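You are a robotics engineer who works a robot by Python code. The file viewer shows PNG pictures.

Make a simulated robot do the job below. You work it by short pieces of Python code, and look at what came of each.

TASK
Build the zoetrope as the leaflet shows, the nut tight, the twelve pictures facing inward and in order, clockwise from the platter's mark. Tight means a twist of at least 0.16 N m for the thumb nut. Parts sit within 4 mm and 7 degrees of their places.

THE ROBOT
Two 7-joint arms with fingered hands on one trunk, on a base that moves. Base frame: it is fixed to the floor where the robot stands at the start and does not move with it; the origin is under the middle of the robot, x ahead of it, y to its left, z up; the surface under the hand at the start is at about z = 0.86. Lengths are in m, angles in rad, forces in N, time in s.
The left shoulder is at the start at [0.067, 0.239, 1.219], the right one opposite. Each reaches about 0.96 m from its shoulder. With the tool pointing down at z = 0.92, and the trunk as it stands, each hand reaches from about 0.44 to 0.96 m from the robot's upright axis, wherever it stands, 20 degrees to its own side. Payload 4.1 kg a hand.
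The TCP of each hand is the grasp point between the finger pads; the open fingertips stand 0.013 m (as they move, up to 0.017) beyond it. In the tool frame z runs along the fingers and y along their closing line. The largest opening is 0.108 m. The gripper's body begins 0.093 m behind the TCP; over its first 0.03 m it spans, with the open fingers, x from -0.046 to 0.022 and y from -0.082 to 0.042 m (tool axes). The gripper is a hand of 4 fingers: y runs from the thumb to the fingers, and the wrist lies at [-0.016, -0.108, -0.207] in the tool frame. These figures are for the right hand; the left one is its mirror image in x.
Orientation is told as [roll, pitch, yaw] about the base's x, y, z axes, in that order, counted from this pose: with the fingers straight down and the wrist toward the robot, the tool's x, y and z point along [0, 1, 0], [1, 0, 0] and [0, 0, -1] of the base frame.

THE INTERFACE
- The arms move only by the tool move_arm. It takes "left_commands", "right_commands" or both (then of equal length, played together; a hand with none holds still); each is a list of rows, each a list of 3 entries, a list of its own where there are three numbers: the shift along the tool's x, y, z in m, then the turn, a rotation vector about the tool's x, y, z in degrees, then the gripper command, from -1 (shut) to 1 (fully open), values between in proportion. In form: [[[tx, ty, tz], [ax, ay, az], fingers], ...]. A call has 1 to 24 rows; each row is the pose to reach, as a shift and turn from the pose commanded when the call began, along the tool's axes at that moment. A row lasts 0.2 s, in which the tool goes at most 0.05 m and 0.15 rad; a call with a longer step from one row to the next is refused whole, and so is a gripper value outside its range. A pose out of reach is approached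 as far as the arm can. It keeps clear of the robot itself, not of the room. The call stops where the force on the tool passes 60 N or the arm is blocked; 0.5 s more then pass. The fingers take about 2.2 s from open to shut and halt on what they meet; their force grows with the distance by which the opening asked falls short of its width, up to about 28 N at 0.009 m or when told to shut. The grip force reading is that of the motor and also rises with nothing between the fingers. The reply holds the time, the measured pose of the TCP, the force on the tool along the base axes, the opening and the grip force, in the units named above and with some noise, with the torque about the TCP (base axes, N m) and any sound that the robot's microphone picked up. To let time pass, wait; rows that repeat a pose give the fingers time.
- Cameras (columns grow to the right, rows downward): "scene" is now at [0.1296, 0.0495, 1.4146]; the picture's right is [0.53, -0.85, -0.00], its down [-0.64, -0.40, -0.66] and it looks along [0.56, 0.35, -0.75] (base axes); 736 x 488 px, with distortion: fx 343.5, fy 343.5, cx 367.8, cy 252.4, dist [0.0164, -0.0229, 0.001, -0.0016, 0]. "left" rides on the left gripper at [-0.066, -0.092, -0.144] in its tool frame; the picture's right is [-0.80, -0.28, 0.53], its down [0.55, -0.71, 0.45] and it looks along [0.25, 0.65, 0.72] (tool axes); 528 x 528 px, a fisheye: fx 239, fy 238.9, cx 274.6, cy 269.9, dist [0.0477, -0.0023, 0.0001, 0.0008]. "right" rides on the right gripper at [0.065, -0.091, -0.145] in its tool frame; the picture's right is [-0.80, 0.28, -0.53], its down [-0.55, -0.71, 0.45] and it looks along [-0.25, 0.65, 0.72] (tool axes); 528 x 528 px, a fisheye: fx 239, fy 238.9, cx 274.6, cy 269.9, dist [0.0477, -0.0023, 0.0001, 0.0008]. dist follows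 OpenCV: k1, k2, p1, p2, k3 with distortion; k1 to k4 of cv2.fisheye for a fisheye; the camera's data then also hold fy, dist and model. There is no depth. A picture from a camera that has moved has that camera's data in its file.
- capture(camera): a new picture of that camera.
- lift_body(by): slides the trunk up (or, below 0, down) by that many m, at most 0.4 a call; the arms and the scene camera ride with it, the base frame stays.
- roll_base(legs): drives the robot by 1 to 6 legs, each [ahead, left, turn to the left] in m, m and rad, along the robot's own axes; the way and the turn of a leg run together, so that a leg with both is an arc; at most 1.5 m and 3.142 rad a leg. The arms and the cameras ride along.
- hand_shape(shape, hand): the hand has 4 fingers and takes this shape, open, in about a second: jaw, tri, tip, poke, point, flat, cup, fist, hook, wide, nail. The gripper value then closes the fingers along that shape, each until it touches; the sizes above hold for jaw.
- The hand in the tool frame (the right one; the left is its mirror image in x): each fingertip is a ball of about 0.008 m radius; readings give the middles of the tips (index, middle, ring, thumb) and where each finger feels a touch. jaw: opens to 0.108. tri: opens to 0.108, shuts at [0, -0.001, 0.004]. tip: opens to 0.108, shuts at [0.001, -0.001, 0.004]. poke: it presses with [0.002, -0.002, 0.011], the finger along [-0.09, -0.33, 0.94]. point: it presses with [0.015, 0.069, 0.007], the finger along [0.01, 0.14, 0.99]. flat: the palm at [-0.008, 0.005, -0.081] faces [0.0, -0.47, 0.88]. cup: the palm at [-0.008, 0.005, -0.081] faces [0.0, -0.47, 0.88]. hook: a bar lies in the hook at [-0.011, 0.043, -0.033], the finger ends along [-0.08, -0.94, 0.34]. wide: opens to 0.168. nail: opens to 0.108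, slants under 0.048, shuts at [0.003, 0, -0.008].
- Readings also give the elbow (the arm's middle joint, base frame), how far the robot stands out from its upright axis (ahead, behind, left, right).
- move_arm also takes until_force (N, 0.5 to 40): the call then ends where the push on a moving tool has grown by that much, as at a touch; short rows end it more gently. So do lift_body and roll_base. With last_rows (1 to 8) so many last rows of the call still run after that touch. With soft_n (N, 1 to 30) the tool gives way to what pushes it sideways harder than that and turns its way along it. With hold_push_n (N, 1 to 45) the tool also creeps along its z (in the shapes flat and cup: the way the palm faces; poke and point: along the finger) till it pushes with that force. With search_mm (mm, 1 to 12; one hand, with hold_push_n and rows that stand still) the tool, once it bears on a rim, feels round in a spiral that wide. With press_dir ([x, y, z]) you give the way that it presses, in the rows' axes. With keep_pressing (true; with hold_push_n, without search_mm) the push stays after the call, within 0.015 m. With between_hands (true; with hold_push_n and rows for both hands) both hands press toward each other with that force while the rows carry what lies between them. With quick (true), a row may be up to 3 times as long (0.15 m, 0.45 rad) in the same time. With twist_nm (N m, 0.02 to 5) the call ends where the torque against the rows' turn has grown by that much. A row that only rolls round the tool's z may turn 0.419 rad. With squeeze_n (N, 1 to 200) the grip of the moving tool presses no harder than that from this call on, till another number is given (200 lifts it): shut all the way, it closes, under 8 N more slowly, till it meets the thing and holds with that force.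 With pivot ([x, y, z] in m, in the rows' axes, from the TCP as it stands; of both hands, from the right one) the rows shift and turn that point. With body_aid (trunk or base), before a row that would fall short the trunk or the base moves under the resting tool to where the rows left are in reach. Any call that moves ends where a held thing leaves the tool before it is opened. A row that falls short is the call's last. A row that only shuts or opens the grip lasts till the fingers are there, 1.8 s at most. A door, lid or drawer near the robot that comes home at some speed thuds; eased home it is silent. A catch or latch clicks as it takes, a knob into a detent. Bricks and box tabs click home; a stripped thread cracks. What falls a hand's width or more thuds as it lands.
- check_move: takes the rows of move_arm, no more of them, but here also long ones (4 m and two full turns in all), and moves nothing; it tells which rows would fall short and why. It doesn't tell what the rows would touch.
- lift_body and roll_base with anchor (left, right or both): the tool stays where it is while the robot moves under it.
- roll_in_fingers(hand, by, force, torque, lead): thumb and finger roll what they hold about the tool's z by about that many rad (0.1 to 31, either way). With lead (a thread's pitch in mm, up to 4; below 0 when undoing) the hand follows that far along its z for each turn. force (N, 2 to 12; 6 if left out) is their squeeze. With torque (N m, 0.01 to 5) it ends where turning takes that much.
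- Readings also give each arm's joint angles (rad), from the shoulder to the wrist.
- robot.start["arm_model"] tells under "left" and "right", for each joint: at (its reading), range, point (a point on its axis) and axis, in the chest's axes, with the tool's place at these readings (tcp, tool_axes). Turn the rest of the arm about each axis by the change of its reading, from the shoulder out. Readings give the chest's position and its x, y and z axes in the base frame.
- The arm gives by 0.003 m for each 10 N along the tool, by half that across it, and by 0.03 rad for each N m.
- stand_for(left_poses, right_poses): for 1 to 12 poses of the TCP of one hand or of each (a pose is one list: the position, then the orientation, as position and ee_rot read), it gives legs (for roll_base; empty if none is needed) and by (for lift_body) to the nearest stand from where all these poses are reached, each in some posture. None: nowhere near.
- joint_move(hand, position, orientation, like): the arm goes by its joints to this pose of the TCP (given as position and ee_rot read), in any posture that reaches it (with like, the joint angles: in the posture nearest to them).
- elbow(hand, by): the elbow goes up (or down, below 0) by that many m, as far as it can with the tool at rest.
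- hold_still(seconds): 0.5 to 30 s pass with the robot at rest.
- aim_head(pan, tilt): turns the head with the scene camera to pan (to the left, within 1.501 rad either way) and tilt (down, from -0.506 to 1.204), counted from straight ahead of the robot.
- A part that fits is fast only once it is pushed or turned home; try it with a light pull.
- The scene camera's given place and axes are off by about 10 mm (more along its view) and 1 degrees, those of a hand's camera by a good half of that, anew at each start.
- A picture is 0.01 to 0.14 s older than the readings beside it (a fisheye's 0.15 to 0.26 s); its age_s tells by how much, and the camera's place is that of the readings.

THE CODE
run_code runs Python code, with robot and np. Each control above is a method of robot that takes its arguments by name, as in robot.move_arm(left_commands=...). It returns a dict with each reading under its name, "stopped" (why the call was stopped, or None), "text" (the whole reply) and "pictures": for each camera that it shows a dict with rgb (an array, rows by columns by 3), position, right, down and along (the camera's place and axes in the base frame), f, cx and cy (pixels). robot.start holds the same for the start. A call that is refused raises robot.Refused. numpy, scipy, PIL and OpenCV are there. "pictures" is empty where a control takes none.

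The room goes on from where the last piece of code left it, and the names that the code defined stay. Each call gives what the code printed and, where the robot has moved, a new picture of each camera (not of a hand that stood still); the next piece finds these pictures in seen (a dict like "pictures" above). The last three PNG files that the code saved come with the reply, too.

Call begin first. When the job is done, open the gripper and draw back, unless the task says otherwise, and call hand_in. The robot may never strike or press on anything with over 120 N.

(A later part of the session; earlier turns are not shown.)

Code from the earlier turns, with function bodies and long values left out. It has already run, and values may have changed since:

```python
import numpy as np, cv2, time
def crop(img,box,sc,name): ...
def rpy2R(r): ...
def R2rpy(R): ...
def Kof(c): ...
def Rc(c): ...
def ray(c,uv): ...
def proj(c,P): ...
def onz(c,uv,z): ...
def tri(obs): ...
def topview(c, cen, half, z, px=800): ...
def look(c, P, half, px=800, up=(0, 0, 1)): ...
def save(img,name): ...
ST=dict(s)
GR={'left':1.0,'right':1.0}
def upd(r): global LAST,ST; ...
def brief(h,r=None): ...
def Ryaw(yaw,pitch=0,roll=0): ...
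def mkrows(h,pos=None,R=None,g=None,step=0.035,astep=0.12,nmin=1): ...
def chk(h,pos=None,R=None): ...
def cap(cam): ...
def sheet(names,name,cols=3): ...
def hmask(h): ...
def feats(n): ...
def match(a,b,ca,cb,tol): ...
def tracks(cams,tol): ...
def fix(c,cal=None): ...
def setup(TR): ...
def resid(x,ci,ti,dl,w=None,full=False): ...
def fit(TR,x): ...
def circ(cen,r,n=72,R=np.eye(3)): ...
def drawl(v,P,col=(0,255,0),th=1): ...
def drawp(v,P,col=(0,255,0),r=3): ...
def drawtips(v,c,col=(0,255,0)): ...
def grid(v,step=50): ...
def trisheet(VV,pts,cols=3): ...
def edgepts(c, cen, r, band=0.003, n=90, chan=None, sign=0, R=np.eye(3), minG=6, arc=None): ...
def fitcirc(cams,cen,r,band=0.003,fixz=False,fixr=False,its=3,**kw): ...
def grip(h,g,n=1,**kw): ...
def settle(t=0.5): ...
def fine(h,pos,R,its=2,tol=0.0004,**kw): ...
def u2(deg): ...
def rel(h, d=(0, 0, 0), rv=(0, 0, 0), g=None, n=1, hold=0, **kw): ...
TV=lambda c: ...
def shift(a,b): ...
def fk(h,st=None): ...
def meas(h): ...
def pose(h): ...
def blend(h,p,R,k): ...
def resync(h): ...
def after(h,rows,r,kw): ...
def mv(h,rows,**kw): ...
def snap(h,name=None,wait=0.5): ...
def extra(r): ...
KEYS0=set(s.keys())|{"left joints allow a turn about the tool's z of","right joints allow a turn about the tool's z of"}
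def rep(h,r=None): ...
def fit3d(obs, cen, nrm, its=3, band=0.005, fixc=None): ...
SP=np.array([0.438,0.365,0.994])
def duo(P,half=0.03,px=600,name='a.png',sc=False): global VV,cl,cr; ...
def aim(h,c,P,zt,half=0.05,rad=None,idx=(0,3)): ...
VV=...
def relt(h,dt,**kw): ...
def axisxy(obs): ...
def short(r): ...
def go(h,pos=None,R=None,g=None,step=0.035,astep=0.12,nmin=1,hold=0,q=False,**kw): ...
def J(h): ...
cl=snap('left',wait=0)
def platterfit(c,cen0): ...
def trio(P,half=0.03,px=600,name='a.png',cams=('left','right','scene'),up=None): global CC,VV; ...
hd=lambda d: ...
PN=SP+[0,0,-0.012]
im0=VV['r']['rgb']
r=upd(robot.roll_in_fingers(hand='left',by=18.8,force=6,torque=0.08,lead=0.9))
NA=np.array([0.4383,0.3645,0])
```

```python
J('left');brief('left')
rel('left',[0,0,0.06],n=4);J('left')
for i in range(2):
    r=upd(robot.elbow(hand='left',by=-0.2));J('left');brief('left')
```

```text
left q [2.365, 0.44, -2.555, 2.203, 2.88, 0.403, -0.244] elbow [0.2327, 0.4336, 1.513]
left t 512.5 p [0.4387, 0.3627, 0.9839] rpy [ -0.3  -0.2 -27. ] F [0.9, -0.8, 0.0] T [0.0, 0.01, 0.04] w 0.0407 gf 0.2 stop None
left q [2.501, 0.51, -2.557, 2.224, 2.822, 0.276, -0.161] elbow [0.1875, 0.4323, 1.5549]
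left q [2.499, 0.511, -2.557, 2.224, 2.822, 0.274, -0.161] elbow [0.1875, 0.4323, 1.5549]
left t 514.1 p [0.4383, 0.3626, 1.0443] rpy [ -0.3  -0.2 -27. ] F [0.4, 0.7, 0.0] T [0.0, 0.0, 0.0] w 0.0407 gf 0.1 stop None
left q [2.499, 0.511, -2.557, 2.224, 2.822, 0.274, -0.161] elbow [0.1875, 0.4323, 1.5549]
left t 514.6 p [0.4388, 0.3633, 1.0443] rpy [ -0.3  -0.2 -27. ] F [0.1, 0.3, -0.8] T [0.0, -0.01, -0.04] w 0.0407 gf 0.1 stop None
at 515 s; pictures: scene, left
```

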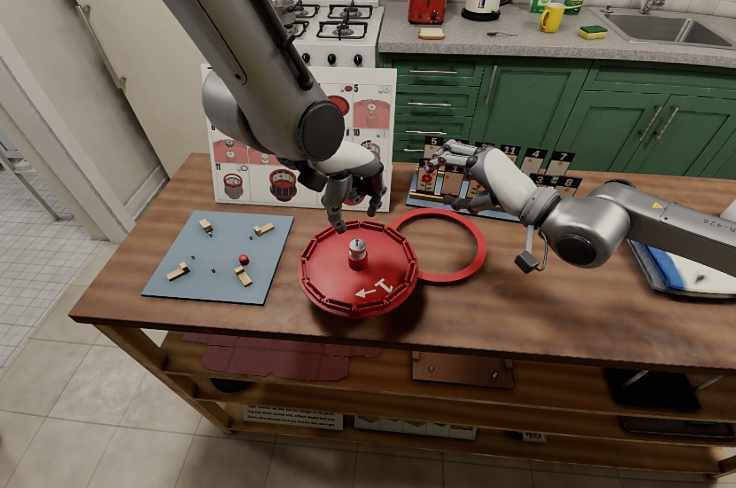

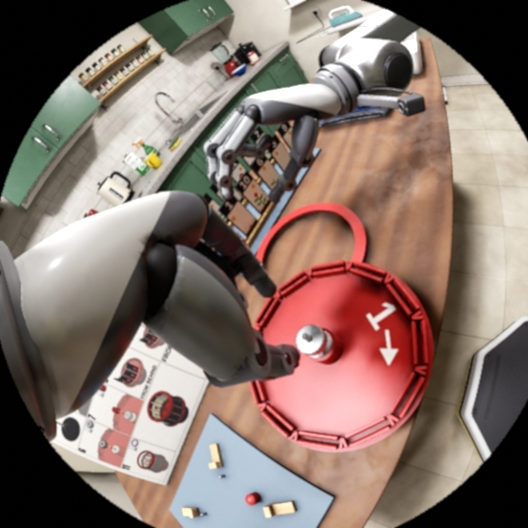

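```python
def jm(h,pos,R,like):
    r=upd(robot.joint_move(hand=h,position=list(map(float,pos)),orientation=R2rpy(R).tolist(),like=like));settle();resync(h);brief(h,r);J(h)
rel('left',[-0.01,0.03,0.08],n=4);brief('left');J('left')
jm('left',[0.40,0.46,1.12],Ryaw(-20),[0.8,0.7,-0.6,2.3,0.85,-1.65,0.6])
```

```text
left t 516.0 p [0.4297, 0.3928, 1.1218] rpy [ -0.3  -0.2 -27. ] F [-0.4, -1.2, -0.4] T [-0.01, 0.01, 0.0] w 0.0407 gf 0.2 stop None
left q [2.641, 0.709, -2.576, 2.231, 2.728, 0.049, -0.124] elbow [0.1177, 0.4817, 1.5913]
left t 520.2 p [0.3993, 0.4604, 1.1196] rpy [ -0.1   0.1 -20.1] F [0.4, 0.1, 0.3] T [0.0, -0.01, 0.02] w 0.0408 gf 0.2 stop None
left q [0.951, 1.061, -0.525, 2.402, 1.276, -1.504, 0.724] elbow [0.0997, 0.738, 1.1694]
at 521 s; pictures: scene, left
```

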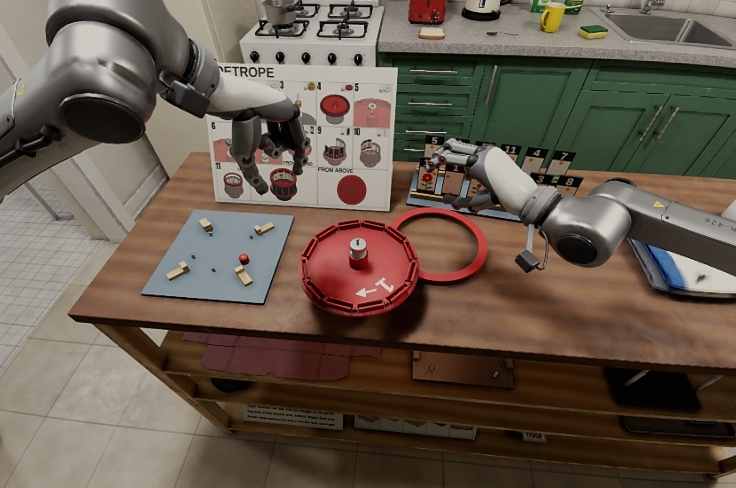

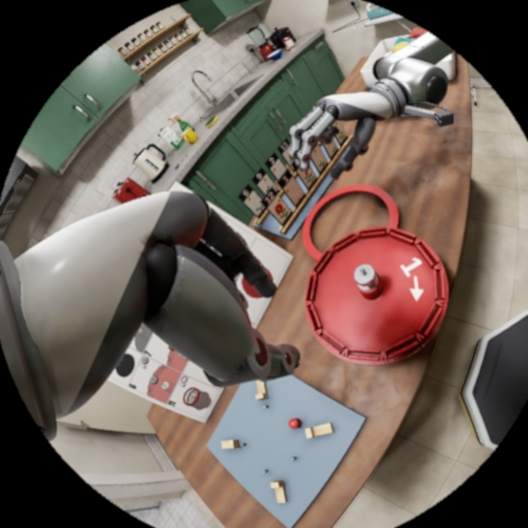

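```python
upd(robot.hand_shape(shape='tri',hand='left'));GR['left']=1;grip('left',-0.2,2)
go('left',[0.438,0.3645,1.04],Ryaw(10));J('left')
go('left',[0.438,0.3645,0.984],Ryaw(10),step=0.008,until_force=4);J('left')
duo(PN,0.03);print(cl['tips'],cl['tp'])
```

```text
left t 525.7 p [0.439, 0.3632, 1.0398] rpy [0.1 0.1 9.8] F [-0.3, 0.2, -0.1] T [0.02, 0.01, -0.01] w 0.0443 gf 0.0 stop None
left q [1.079, 0.726, -0.991, 2.375, 0.752, -1.815, 1.449] elbow [0.2056, 0.6571, 1.13]
left t 528.3 p [0.4377, 0.3655, 0.9839] rpy [ 0.2  0.3 10.2] F [-1.2, 0.2, -0.1] T [-0.03, 0.0, -0.01] w 0.0443 gf 0.0 stop None
left q [0.991, 0.724, -1.091, 2.342, 0.606, -1.738, 1.445] elbow [0.1896, 0.6624, 1.0974]
[[-0.0095  0.0289  0.004 ]
 [ 0.0087  0.0295  0.0045]
 [ 0.027  -0.0077 -0.0591]
 [ 0.0019 -0.0287  0.0033]] [0.4387 0.3658 0.9845]
at 529 s; pictures: scene, left, a.png
```

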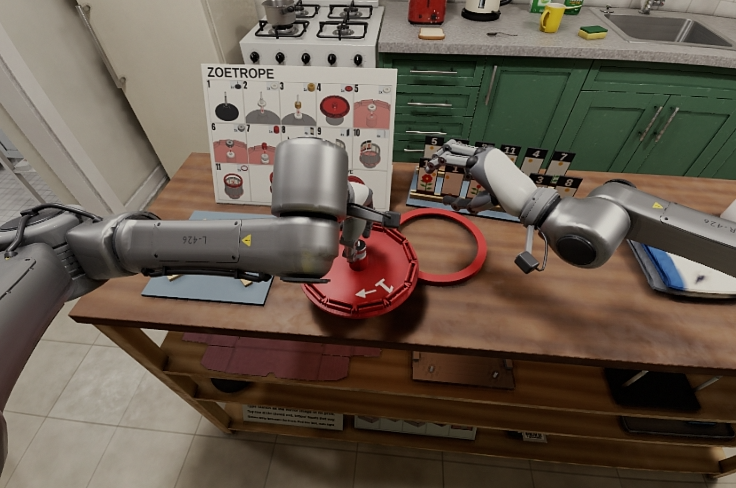

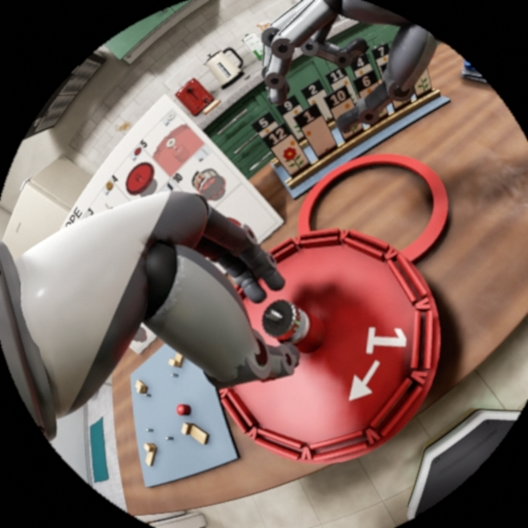

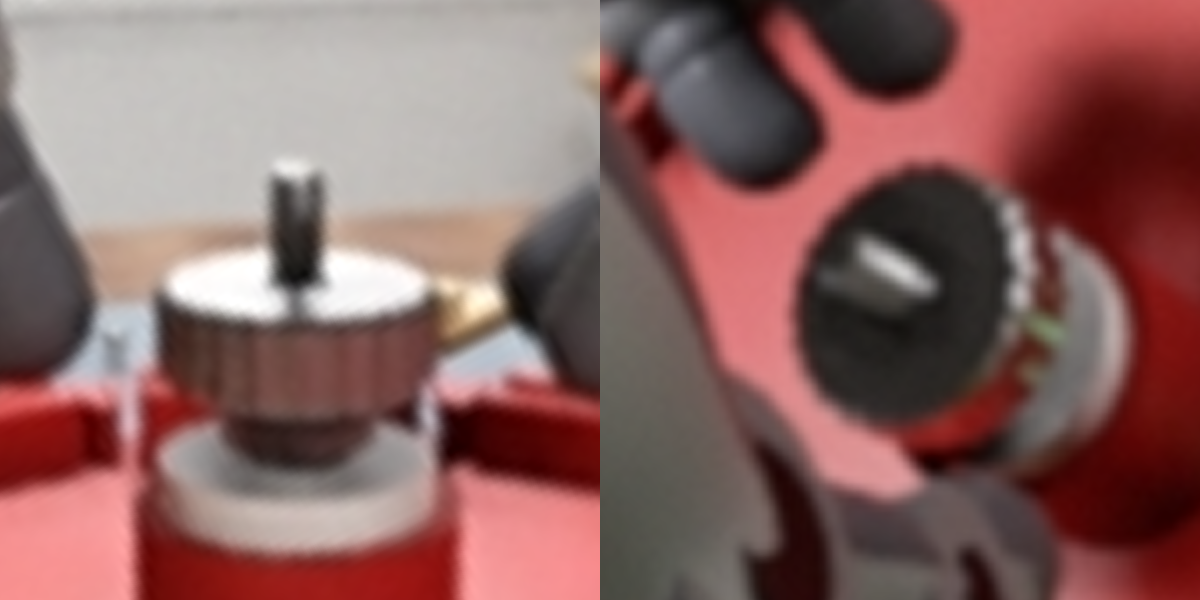

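```python
H=trisheet(VV,[(297,283),(908,294)],2);Hn=onz(VV['l'],(308,294),H[2]);d=cl['tR'].T@(Hn-cl['tp']);print(d)
relt('left',[d[0]-0.0003,d[1]-0.0003,d[2]+0.0015],n=1)
grip('left',-1,3,squeeze_n=14);rep('left')
def turn(h,deg,n,dz=0,hold=0,**kw):
    rows=[[[0,0,dz*(i+1)/n],[0,0,deg*(i+1)/n],float(GR[h])] for i in range(n)]
    return mv(h,rows+[rows[-1]]*hold,**kw)
r=turn('left',80,14,dz=0.0002,twist_nm=0.12);rep('left');J('left')
settle(1);rep('left')
```

```text
[0.4376 0.3631 0.984 ] [[-3.1, 2.1], [-2.1, -3.1]]
[-0.0026 -0.0021  0.0005]
left t 531.8 p [0.4384, 0.3615, 0.9821] rpy [ 0.2  0.3 10.2] F [1.9, -0.4, -0.1] T [-0.01, 0.01, -0.02] w 0.0207 gf 14.1 stop None
   left_mean force : [1.14, 0.04, 0.18]
   left_touch : [[-0.0069, 0.0121, 0.0043], [0.0067, 0.0142, 0.0041], None, [0.0019, -0.012, 0.0033]]
   tips [[-0.0102, 0.0162, 0.0039], [0.0102, 0.0183, 0.0043], [0.027, -0.006, -0.0685], [0.001, -0.0187, 0.0032]]
left t 535.1 p [0.4355, 0.3625, 0.9823] rpy [  0.3  -0.2 -70.1] F [-4.6, 2.9, 0.6] T [0.02, 0.02, 0.06] w 0.0199 gf 14.3 stop None
   left_touch : [[-0.0051, 0.0106, 0.0046], [0.0087, 0.0118, 0.004], None, [0.0023, -0.0151, 0.0035]]
   tips [[-0.0088, 0.0134, 0.0033], [0.009, 0.0173, 0.004], [0.0266, -0.0039, -0.0708], [0.0008, -0.0203, 0.0036]]
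left q [1.11, 0.935, -1.045, 2.122, 1.543, -1.025, -0.201] elbow [0.1636, 0.7079, 1.1701]
left t 536.1 p [0.4357, 0.3625, 0.9823] rpy [  0.2  -0.2 -70.1] F [-4.8, 3.1, 1.6] T [0.06, 0.02, 0.06] w 0.0195 gf 14.5 stop None
   left_mean force : [-5.18, 3.06, 1.17]
   left_touch : [[-0.0053, 0.0103, 0.0039], [0.0084, 0.0122, 0.0045], None, [0.0028, -0.0155, 0.0037]]
   tips [[-0.0094, 0.0145, 0.0036], [0.009, 0.0173, 0.004], [0.0266, -0.0039, -0.0708], [0.0008, -0.0203, 0.0036]]
at 536 s; pictures: scene, left
```

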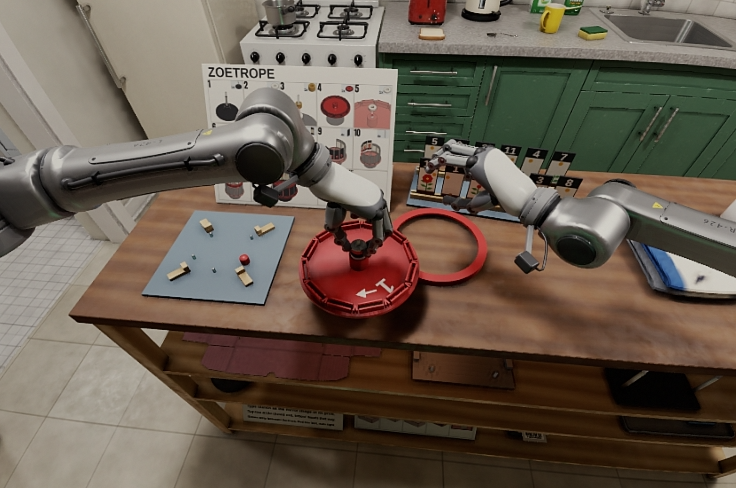

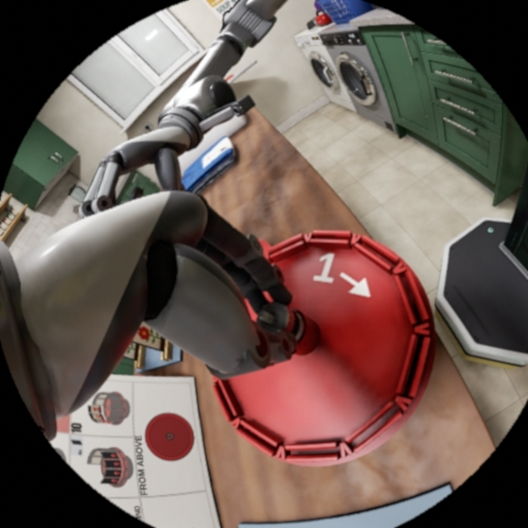

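```python
def null(h,k=0.0003,its=3,tol=1.0):
    for i in range(its):
        r=settle(0.8);F=np.array(r[h+'_mean force']);F[2]=0
        if np.linalg.norm(F)<tol: break
        rel(h,F*k)
    return F
PV=[0.0016,0,0]
print(null('left'));brief('left')
def stroke(deg=80,tw=0.12,sq=14):
    grip('left',-0.3,1)
    turn('left',-deg,12,pivot=PV)
    grip('left',-1,2,squeeze_n=sq)
    F0=null('left')
    r=turn('left',deg,14,dz=0.0002,twist_nm=tw,pivot=PV);st=r['stopped']
    r=settle(0.8);print('start F',F0.round(1),'end F',r['left_mean force'],'T',r['left_torque'],'yaw',round(np.degrees(r['left_ee_rot'][2]),1),'p',r['left_position'],st)
    return st
for i in range(2):
    if stroke(): break
duo(PN,0.03)
```

```text
[-0.87  0.34  0.  ]
left t 539.9 p [0.4354, 0.3628, 0.9818] rpy [  0.2  -0.1 -70. ] F [0.3, -0.4, 2.5] T [-0.02, 0.0, -0.02] w 0.0208 gf 9.7 stop None
start F [ 0.6 -0.7  0. ] end F [-1.12, 1.2, 0.15] T [0.02, -0.02, 0.11] yaw -46.8 p [0.435, 0.3623, 0.9813] stopped in row 11 (left hand): the torque grew by the amount asked; the commanded pose is now the measured one
at 551 s; pictures: scene, left, a.png
```

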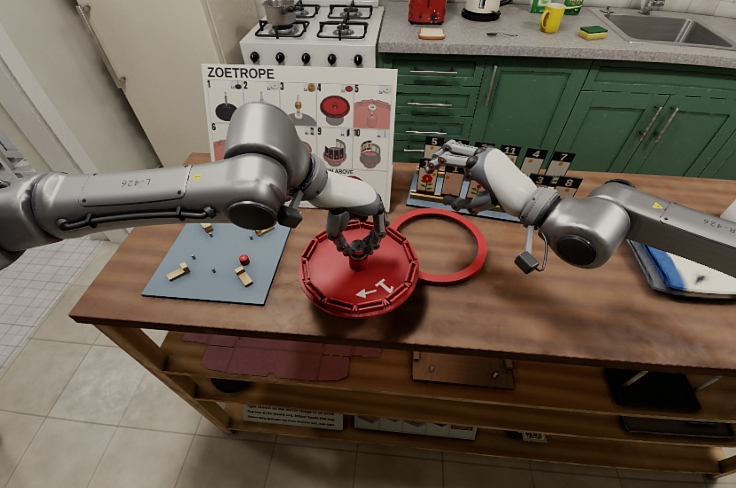

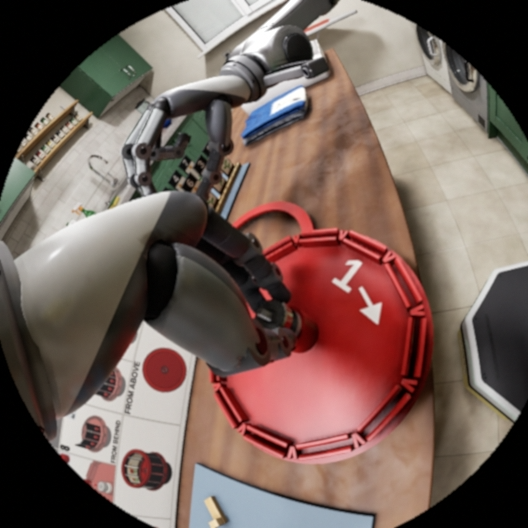

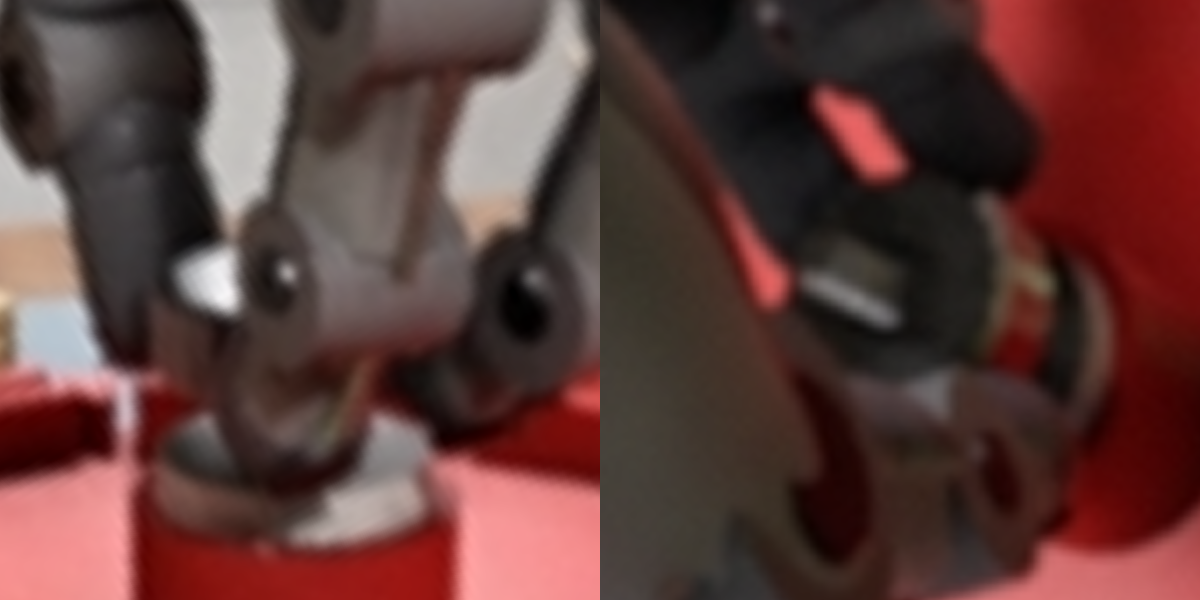

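```python
def tq(h,n=6):
    T=[];F=[]
    for i in range(n):
        r=settle(0.5);T.append(r[h+'_torque']);F.append(r[h+'_mean force'])
    return np.mean(T,0),np.mean(F,0)
ref=snap('scene',wait=0)
def pang(c):
    t=topview(dict(ref,rgb=c['rgb']),[0.4375,0.364],0.1,0.9335,400).astype(float)
    m=(t[...,2]>140)&(t[...,1]>140);yy,xx=np.mgrid[:400,:400];rr=np.hypot(yy-199.5,xx-199.5);m&=(rr>80)&(rr<175)&(yy>220)
    return np.degrees(np.arctan2(-(xx[m].mean()-199.5),-(yy[m].mean()-199.5)))
grip('left',-1,3,squeeze_n=22);print(tq('left'),pang(ref))
for i in range(4):
    turn('left',3,2,pivot=PV);T,F=tq('left');print(i,'T',T.round(3),'F',F.round(1),'yaw',round(np.degrees(ST['left_ee_rot'][2]),1),'mark',round(pang(snap('scene',wait=0)),2),ST['left_gripper_force'],{k:v for k,v in LAST.items() if k not in KEYS0 and 'mean' not in k})
    if T[2]>0.21: break
```

```text
(array([-0.0217, -0.0067,  0.0667]), array([-2.2033,  1.2167, -0.0333])) -129.56621922929511
0 T [-0.033 -0.022  0.158] F [-2.   0.8 -0.1] yaw -49.6 mark -129.76 22.4 {'left_touch': [[-0.0061, 0.0114, 0.0041], [0.0073, 0.0145, 0.0036], None, [0.0005, -0.0121, 0.0032]]}
1 T [-0.008 -0.003  0.085] F [-5.  -0.4 -0.2] yaw -53.1 mark -129.92 22.1 {'left_touch': [[-0.0055, 0.0092, 0.0036], [0.0088, 0.0138, 0.0029], None, [0.0014, -0.0121, 0.0018]]}
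2 T [-0.028 -0.012  0.148] F [-3.5 -1.9  0. ] yaw -55.9 mark -130.07 22.1 {'left_touch': [[-0.0063, 0.0096, 0.0039], [0.0088, 0.014, 0.003], None, [0.001, -0.0117, 0.0015]]}
3 T [-0.035 -0.007  0.188] F [-4.8  0.1 -0. ] yaw -58.9 mark -130.43 22.0 {'left_touch': [[-0.0058, 0.009, 0.0044], [0.008, 0.0143, 0.0031], None, [0.0026, -0.0126, 0.003]]}
at 571 s; pictures: scene, left
```

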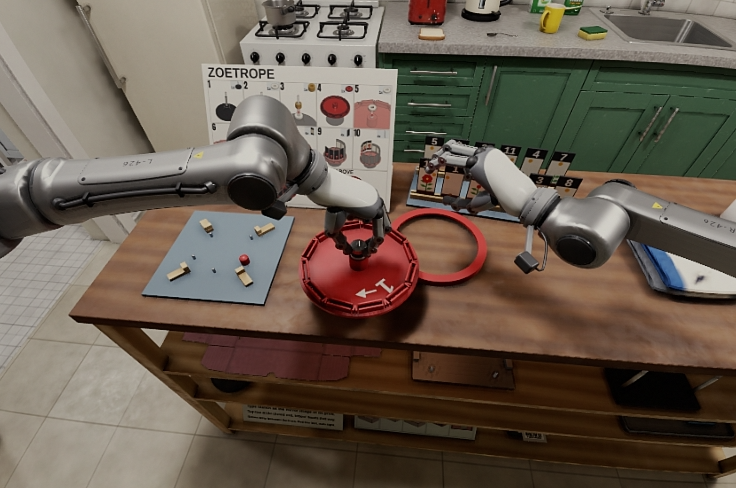

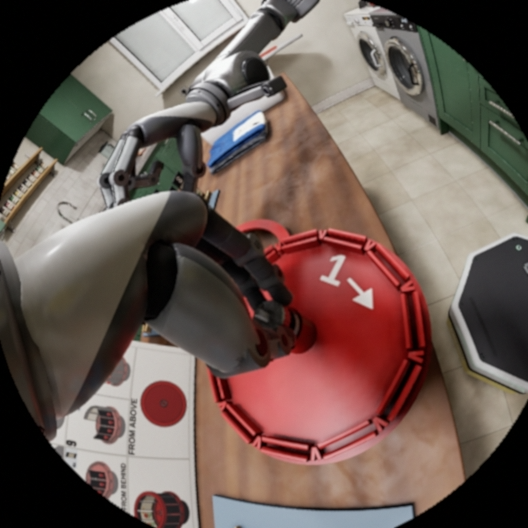

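```python
print(null('left'));print(tq('left'))
for i in range(5):
    turn('left',3,2,pivot=PV);T,F=tq('left');print(i,'T',T.round(3),'F',F.round(1),'yaw',round(np.degrees(ST['left_ee_rot'][2]),1),'mark',round(pang(snap('scene',wait=0)),2),ST['left_gripper_force'],{k:v for k,v in LAST.items() if k not in KEYS0 and 'mean' not in k})
    if T[2]>0.225: break
    if np.linalg.norm(F[:2])>2.5: null('left')
```

```text
[-1.86  0.27  0.  ]
(array([-0.0483, -0.03  ,  0.1083]), array([ 2.63  , -0.2983, -0.0883]))
0 T [-0.033 -0.015  0.13 ] F [ 1.8 -1.1 -0. ] yaw -61.9 mark -130.81 22.3 {'left_touch': [[-0.0059, 0.0092, 0.0042], [0.0067, 0.016, 0.003], None, [0.0014, -0.0108, 0.0014]]}
1 T [-0.015 -0.018  0.182] F [-0.1 -1.5 -0.1] yaw -64.7 mark -130.98 22.0 {'left_touch': [[-0.0066, 0.0108, 0.004], [0.0073, 0.0167, 0.0031], None, [0.0014, -0.0109, 0.0017]]}
2 T [-0.002  0.002  0.105] F [-2.4 -0.3  0. ] yaw -67.8 mark -131.31 21.8 {'left_touch': [[-0.005, 0.0091, 0.0031], [0.008, 0.0161, 0.0033], None, [0.0023, -0.0108, 0.0031]]}
3 T [-0.043  0.     0.097] F [-2.6 -0.1  0.1] yaw -70.9 mark -131.41 22.2 {'left_touch': [[-0.0038, 0.0073, 0.0032], [0.0087, 0.0142, 0.0026], None, [0.0021, -0.0097, 0.0027]]}
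4 T [-0.033 -0.008  0.005] F [-3.3 -1.9 -0. ] yaw -74.2 mark -131.74 22.0 {'left_touch': [[-0.0031, 0.0051, 0.0015], [0.0101, 0.0147, 0.0035], None, [0.0024, -0.0093, 0.0025]]}
at 607 s; pictures: scene, left
```

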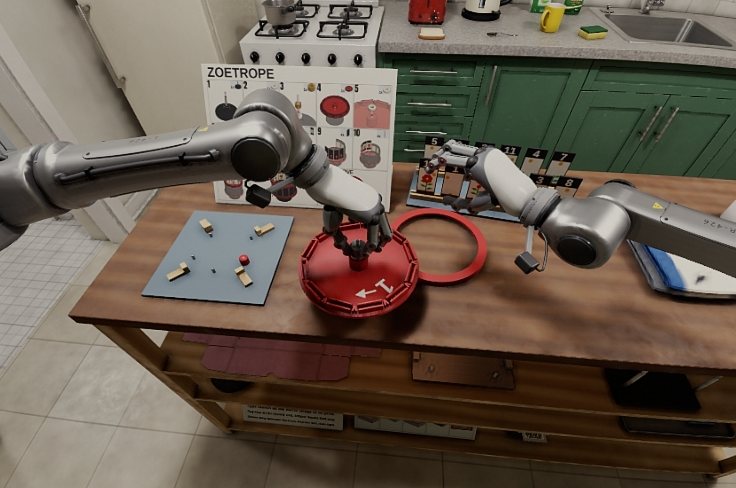

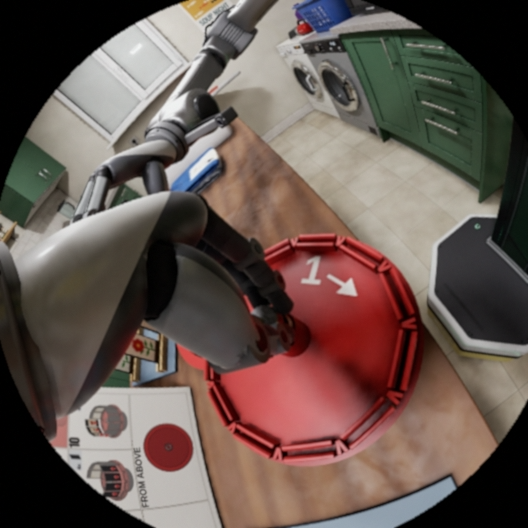

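```python
print(ST['left_fingertips']);duo(PN,0.03,name='b.png')
grip('left',-0.2,2)
go('left',[0.4375,0.364,1.03],Ryaw(-60),step=0.01)
go('left',[0.4375,0.364,1.03],Ryaw(0))
duo(PN,0.03);print(tq('left'))
```

```text
[[-0.009, 0.0066, 0.0016], [0.0082, 0.0201, 0.003], [0.0279, -0.0033, -0.0706], [0.0004, -0.0144, 0.0024]]
left t 610.9 p [0.4362, 0.364, 1.0301] rpy [  0.2   0.3 -60.5] F [0.4, 0.2, -0.8] T [0.01, 0.01, -0.01] w 0.0432 gf 0.1 stop None
left t 613.2 p [0.4369, 0.3645, 1.0309] rpy [-0.2 -0.2 -0.2] F [-0.2, -0.2, -0.3] T [0.03, 0.0, -0.03] w 0.0432 gf 0.0 stop None
(array([ 0.0083, -0.0067, -0.0033]), array([-0.2167,  0.17  , -0.0183]))
at 617 s; pictures: scene, left, b.png, a.png
```

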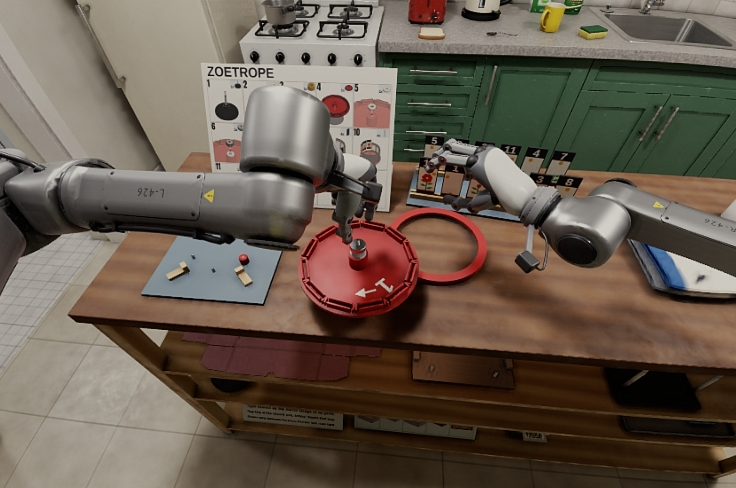

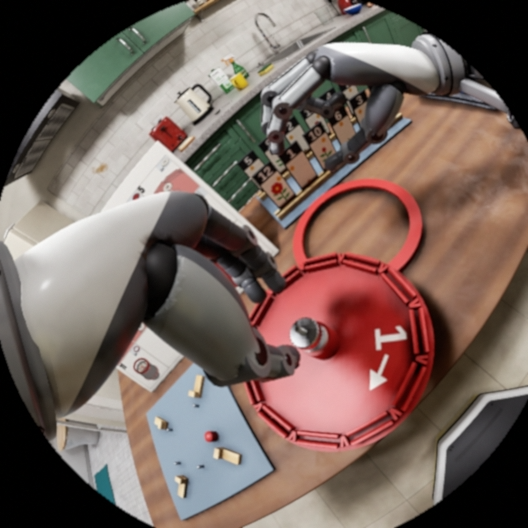

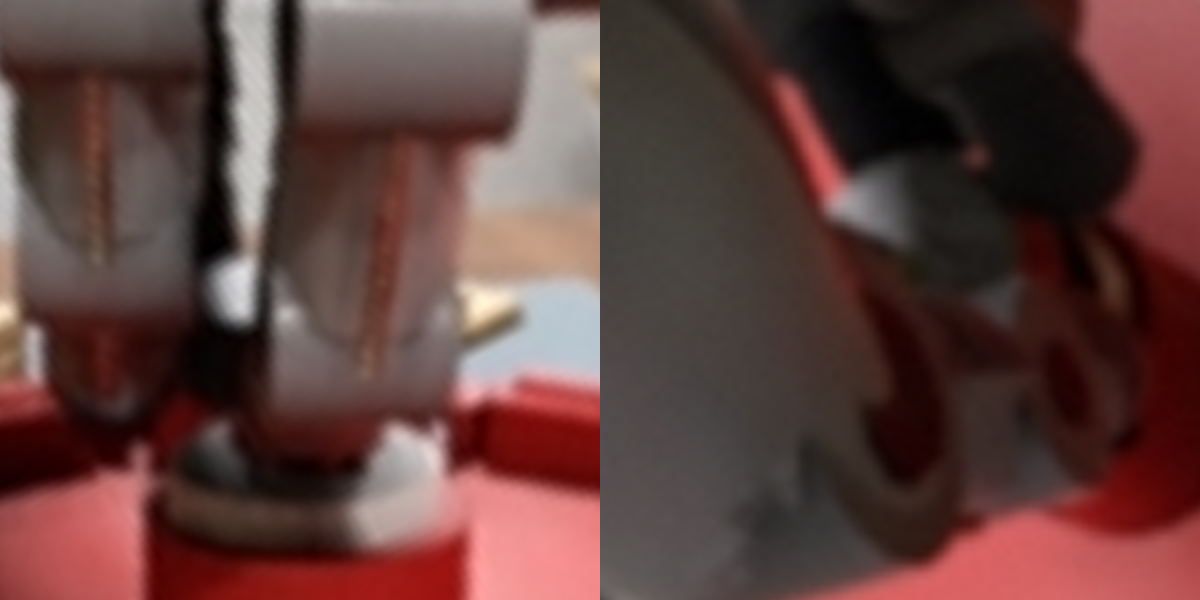

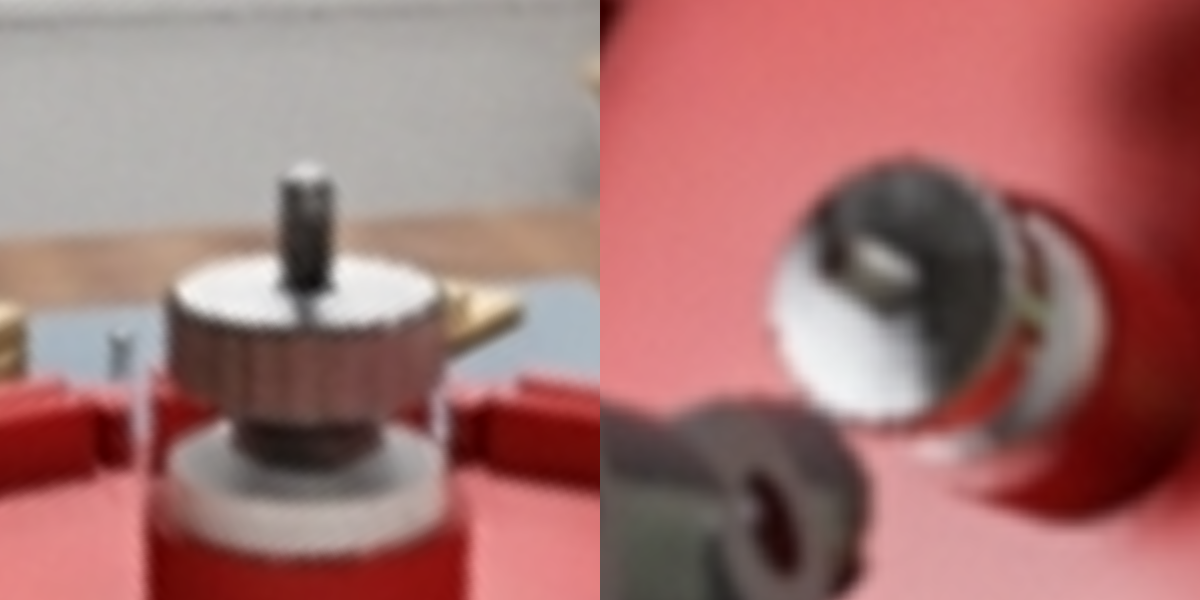

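```python
imA=VV['r']['rgb'].copy()
upd(robot.hand_shape(shape='tip',hand='left'));GR['left']=1;grip('left',-0.25,2)
go('left',[0.4382,0.3640,0.9825],Ryaw(0),step=0.008,until_force=4)
duo(PN,0.03)
x=fitcirc([cl],[0.438,0.364,0.9835],0.0137,0.004,fixz=True,fixr=True,chan=[-0.5,1,0.5],arc=(-60,110));d=cl['tR'].T@(x[:3]-cl['tp']);print(d,cl['tips'])
drawl(VV['l'],circ(x[:3],x[3]));sheet([VV['r']['rgb'],VV['l']['rgb']],'a.png',2)
```

```text
left t 622.9 p [0.4385, 0.3639, 0.9825] rpy [ 0.2 -0.3 -0.1] F [0.1, 0.4, 0.2] T [-0.02, -0.02, -0.02] w 0.0376 gf 0.0 stop None
circ [0.4389 0.3668 0.9835 0.0137] n 24 med 0.32
[ 0.0029  0.0018 -0.0018] [[ 0.      0.0279  0.0037]
 [ 0.0089 -0.0039 -0.0506]
 [ 0.0274 -0.008  -0.0605]
 [ 0.0023 -0.0295  0.0033]]
at 623 s; pictures: scene, left, a.png
```

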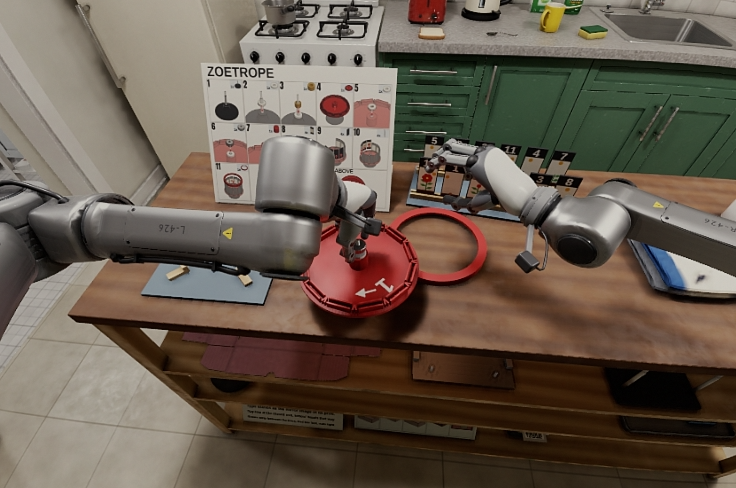

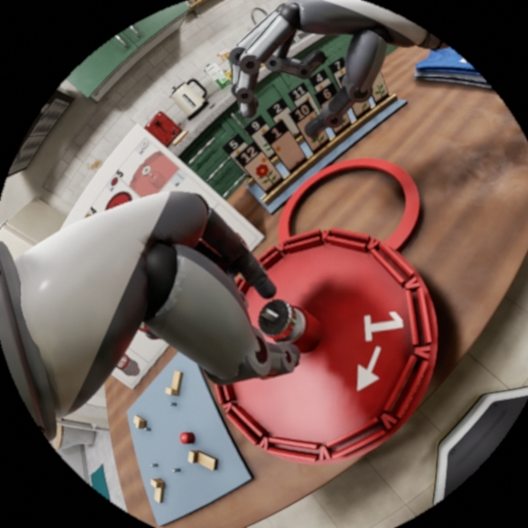

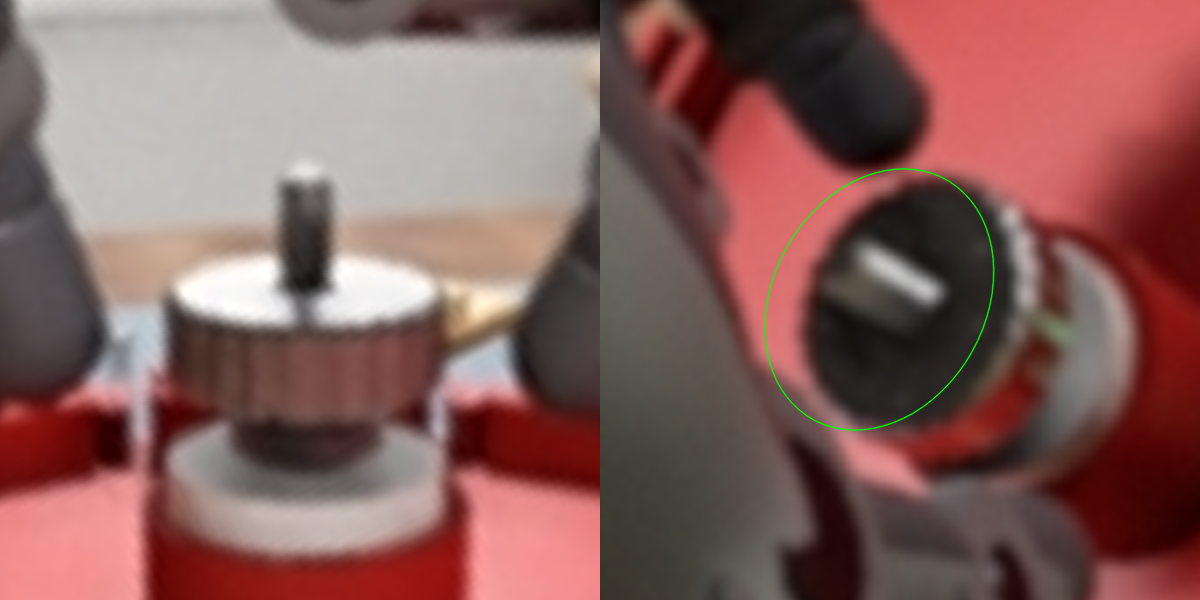

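```python
H=trisheet(VV,[(306,288),(917,306)],2);Hn=onz(VV['l'],(317,306),H[2]);d=cl['tR'].T@(Hn-cl['tp']);print(d)
relt('left',[d[0]-0.0003,0,0],n=1)
grip('left',-1,3,squeeze_n=28);rep('left');print(null('left'));T0,F0=tq('left');print(T0,F0);m0=pang(snap('scene',wait=0))
r=turn('left',30,15,twist_nm=0.23);rep('left')
T,F=tq('left',4);print('T',T.round(3),'F',F.round(1),'mark',m0,round(pang(snap('scene',wait=0)),2));rep('left')
```

```text
[0.4376 0.3638 0.9826] [[-11.6, 8.9], [-10.2, -10.4]]
[-0.0007 -0.0012 -0.0009]
left t 625.6 p [0.4378, 0.3623, 0.9809] rpy [ 0.1 -0.3 -0.2] F [-1.2, -2.3, 0.0] T [-0.01, -0.02, -0.01] w 0.0195 gf 27.7 stop None
   left_mean force : [-0.78, -1.22, 0.12]
   left_touch : [[0.0001, 0.0139, 0.0042], None, None, [0.0024, -0.0144, 0.003]]
   tips [[-0.0011, 0.0187, 0.0034], [0.0087, -0.0036, -0.0615], [0.0274, -0.0067, -0.0685], [0.0007, -0.0195, 0.0029]]
[-0.19 -1.71  0.  ]
[-0.0017 -0.0017 -0.0433] [-1.34    0.1667 -0.1633]
left t 636.1 p [0.4364, 0.3589, 0.982] rpy [  0.3  -0.2 -11.5] F [-1.2, -2.2, 0.1] T [-0.02, -0.06, 0.19] w 0.0201 gf 28.0 stop stopped in row 7 (left hand): the torque grew by the amount asked; the commanded pose is now the measured one
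   left_touch : [[-0.0001, 0.0134, 0.0041], None, None, [0.0021, -0.0133, 0.0019]]
   stopped in row 7 (left hand) : the torque grew by the amount asked; the commanded pose is now the measured one
   tips [[0.0002, 0.0176, 0.0036], [0.0089, -0.0031, -0.064], [0.0271, -0.0041, -0.0712], [-0.0009, -0.0162, 0.0019]]
T [-0.01  -0.045  0.2  ] F [-1.2 -1.5 -0. ] mark -129.25358097790948 -130.36
left t 638.1 p [0.4364, 0.3589, 0.982] rpy [  0.3  -0.2 -11.4] F [-1.7, -2.4, -0.2] T [-0.01, -0.06, 0.21] w 0.0201 gf 28.3 stop None
   left_mean force : [-0.9, -1.64, -0.09]
   left_touch : [[0.0002, 0.0145, 0.0038], None, None, [0.0021, -0.0137, 0.0023]]
   tips [[0.0002, 0.0176, 0.0036], [0.0089, -0.0031, -0.064], [0.0271, -0.0041, -0.0712], [-0.0009, -0.0162, 0.0019]]
at 638 s; pictures: scene, left
```

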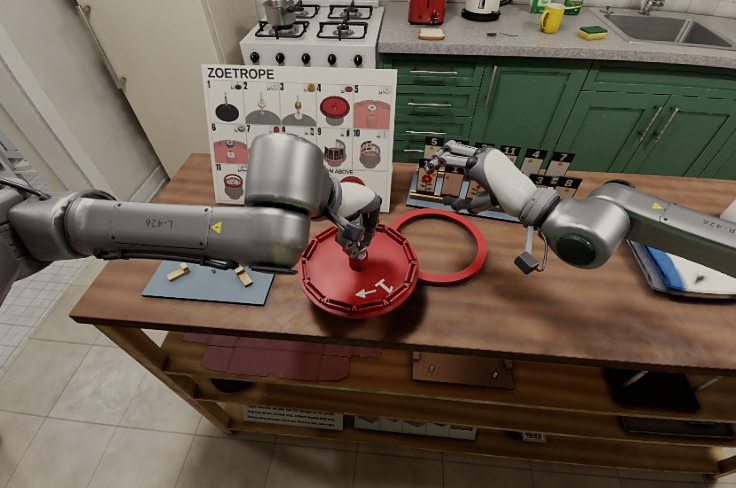

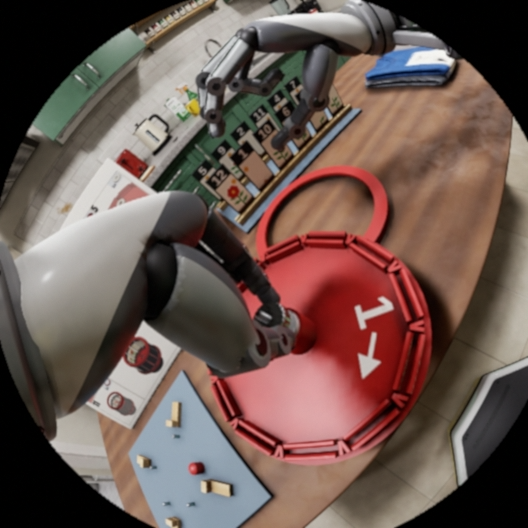

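```python
for i in range(2):
    turn('left',2.5,2);T,F=tq('left',4);print(i,'T',T.round(3),'F',F.round(1),'yaw',round(np.degrees(ST['left_ee_rot'][2]),1),'mark',round(pang(snap('scene',wait=0)),2),{k:v for k,v in LAST.items() if k not in KEYS0 and 'mean' not in k})
    if T[2]>0.235: break
```

```text
0 T [-0.002 -0.045  0.24 ] F [-3.2 -3.1 -0.2] yaw -13.8 mark -129.95 {'left_touch': [[-0.0005, 0.014, 0.0043], None, None, [0.0015, -0.0128, 0.0027]]}
at 641 s; pictures: scene
```

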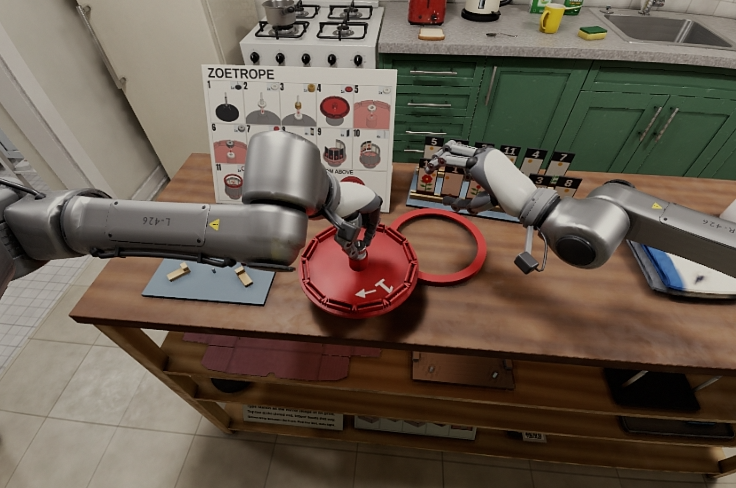

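```python
grip('left',-0.2,2)
rel('left',[0,0,0.06],n=5)
duo(PN,0.03,name='b.png')
CP=np.array([0.4040,0.6055,0.880])
go('left',[0.41,0.58,1.04],Ryaw(-30),g=-0.35)
go('left',CP+[0,0,0.035],Ryaw(-30),step=0.02);J('left')
c=snap('left');print(c['tp'],pose('left')[0],c['tips'])
v=aim('left',c,CP,0.876,rad=0.009,half=0.04);drawl(v,circ([CP[0],CP[1],0.867],0.009));save(v,'a.png');VC=v
```

```text
left t 648.4 p [0.4102, 0.5809, 1.0404] rpy [  0.1  -0.2 -30. ] F [0.3, 0.3, 0.6] T [0.01, 0.01, -0.03] w 0.0362 gf 0.1 stop None
left t 650.3 p [0.4042, 0.6045, 0.9134] rpy [ -0.1  -0.2 -30. ] F [-0.8, 0.1, 0.2] T [0.0, 0.0, 0.02] w 0.0362 gf 0.1 stop None
left q [0.822, 1.374, -1.068, 2.091, 1.309, -0.695, 0.108] elbow [-0.0066, 0.7704, 1.1979]
[0.4067 0.6045 0.914 ] [0.4041 0.6053 0.9146] [[ 0.0006  0.0249  0.0046]
 [ 0.0089 -0.0042 -0.051 ]
 [ 0.027  -0.0067 -0.0596]
 [ 0.0023 -0.025   0.0028]]
at 651 s; pictures: scene, left, b.png, a.png
```

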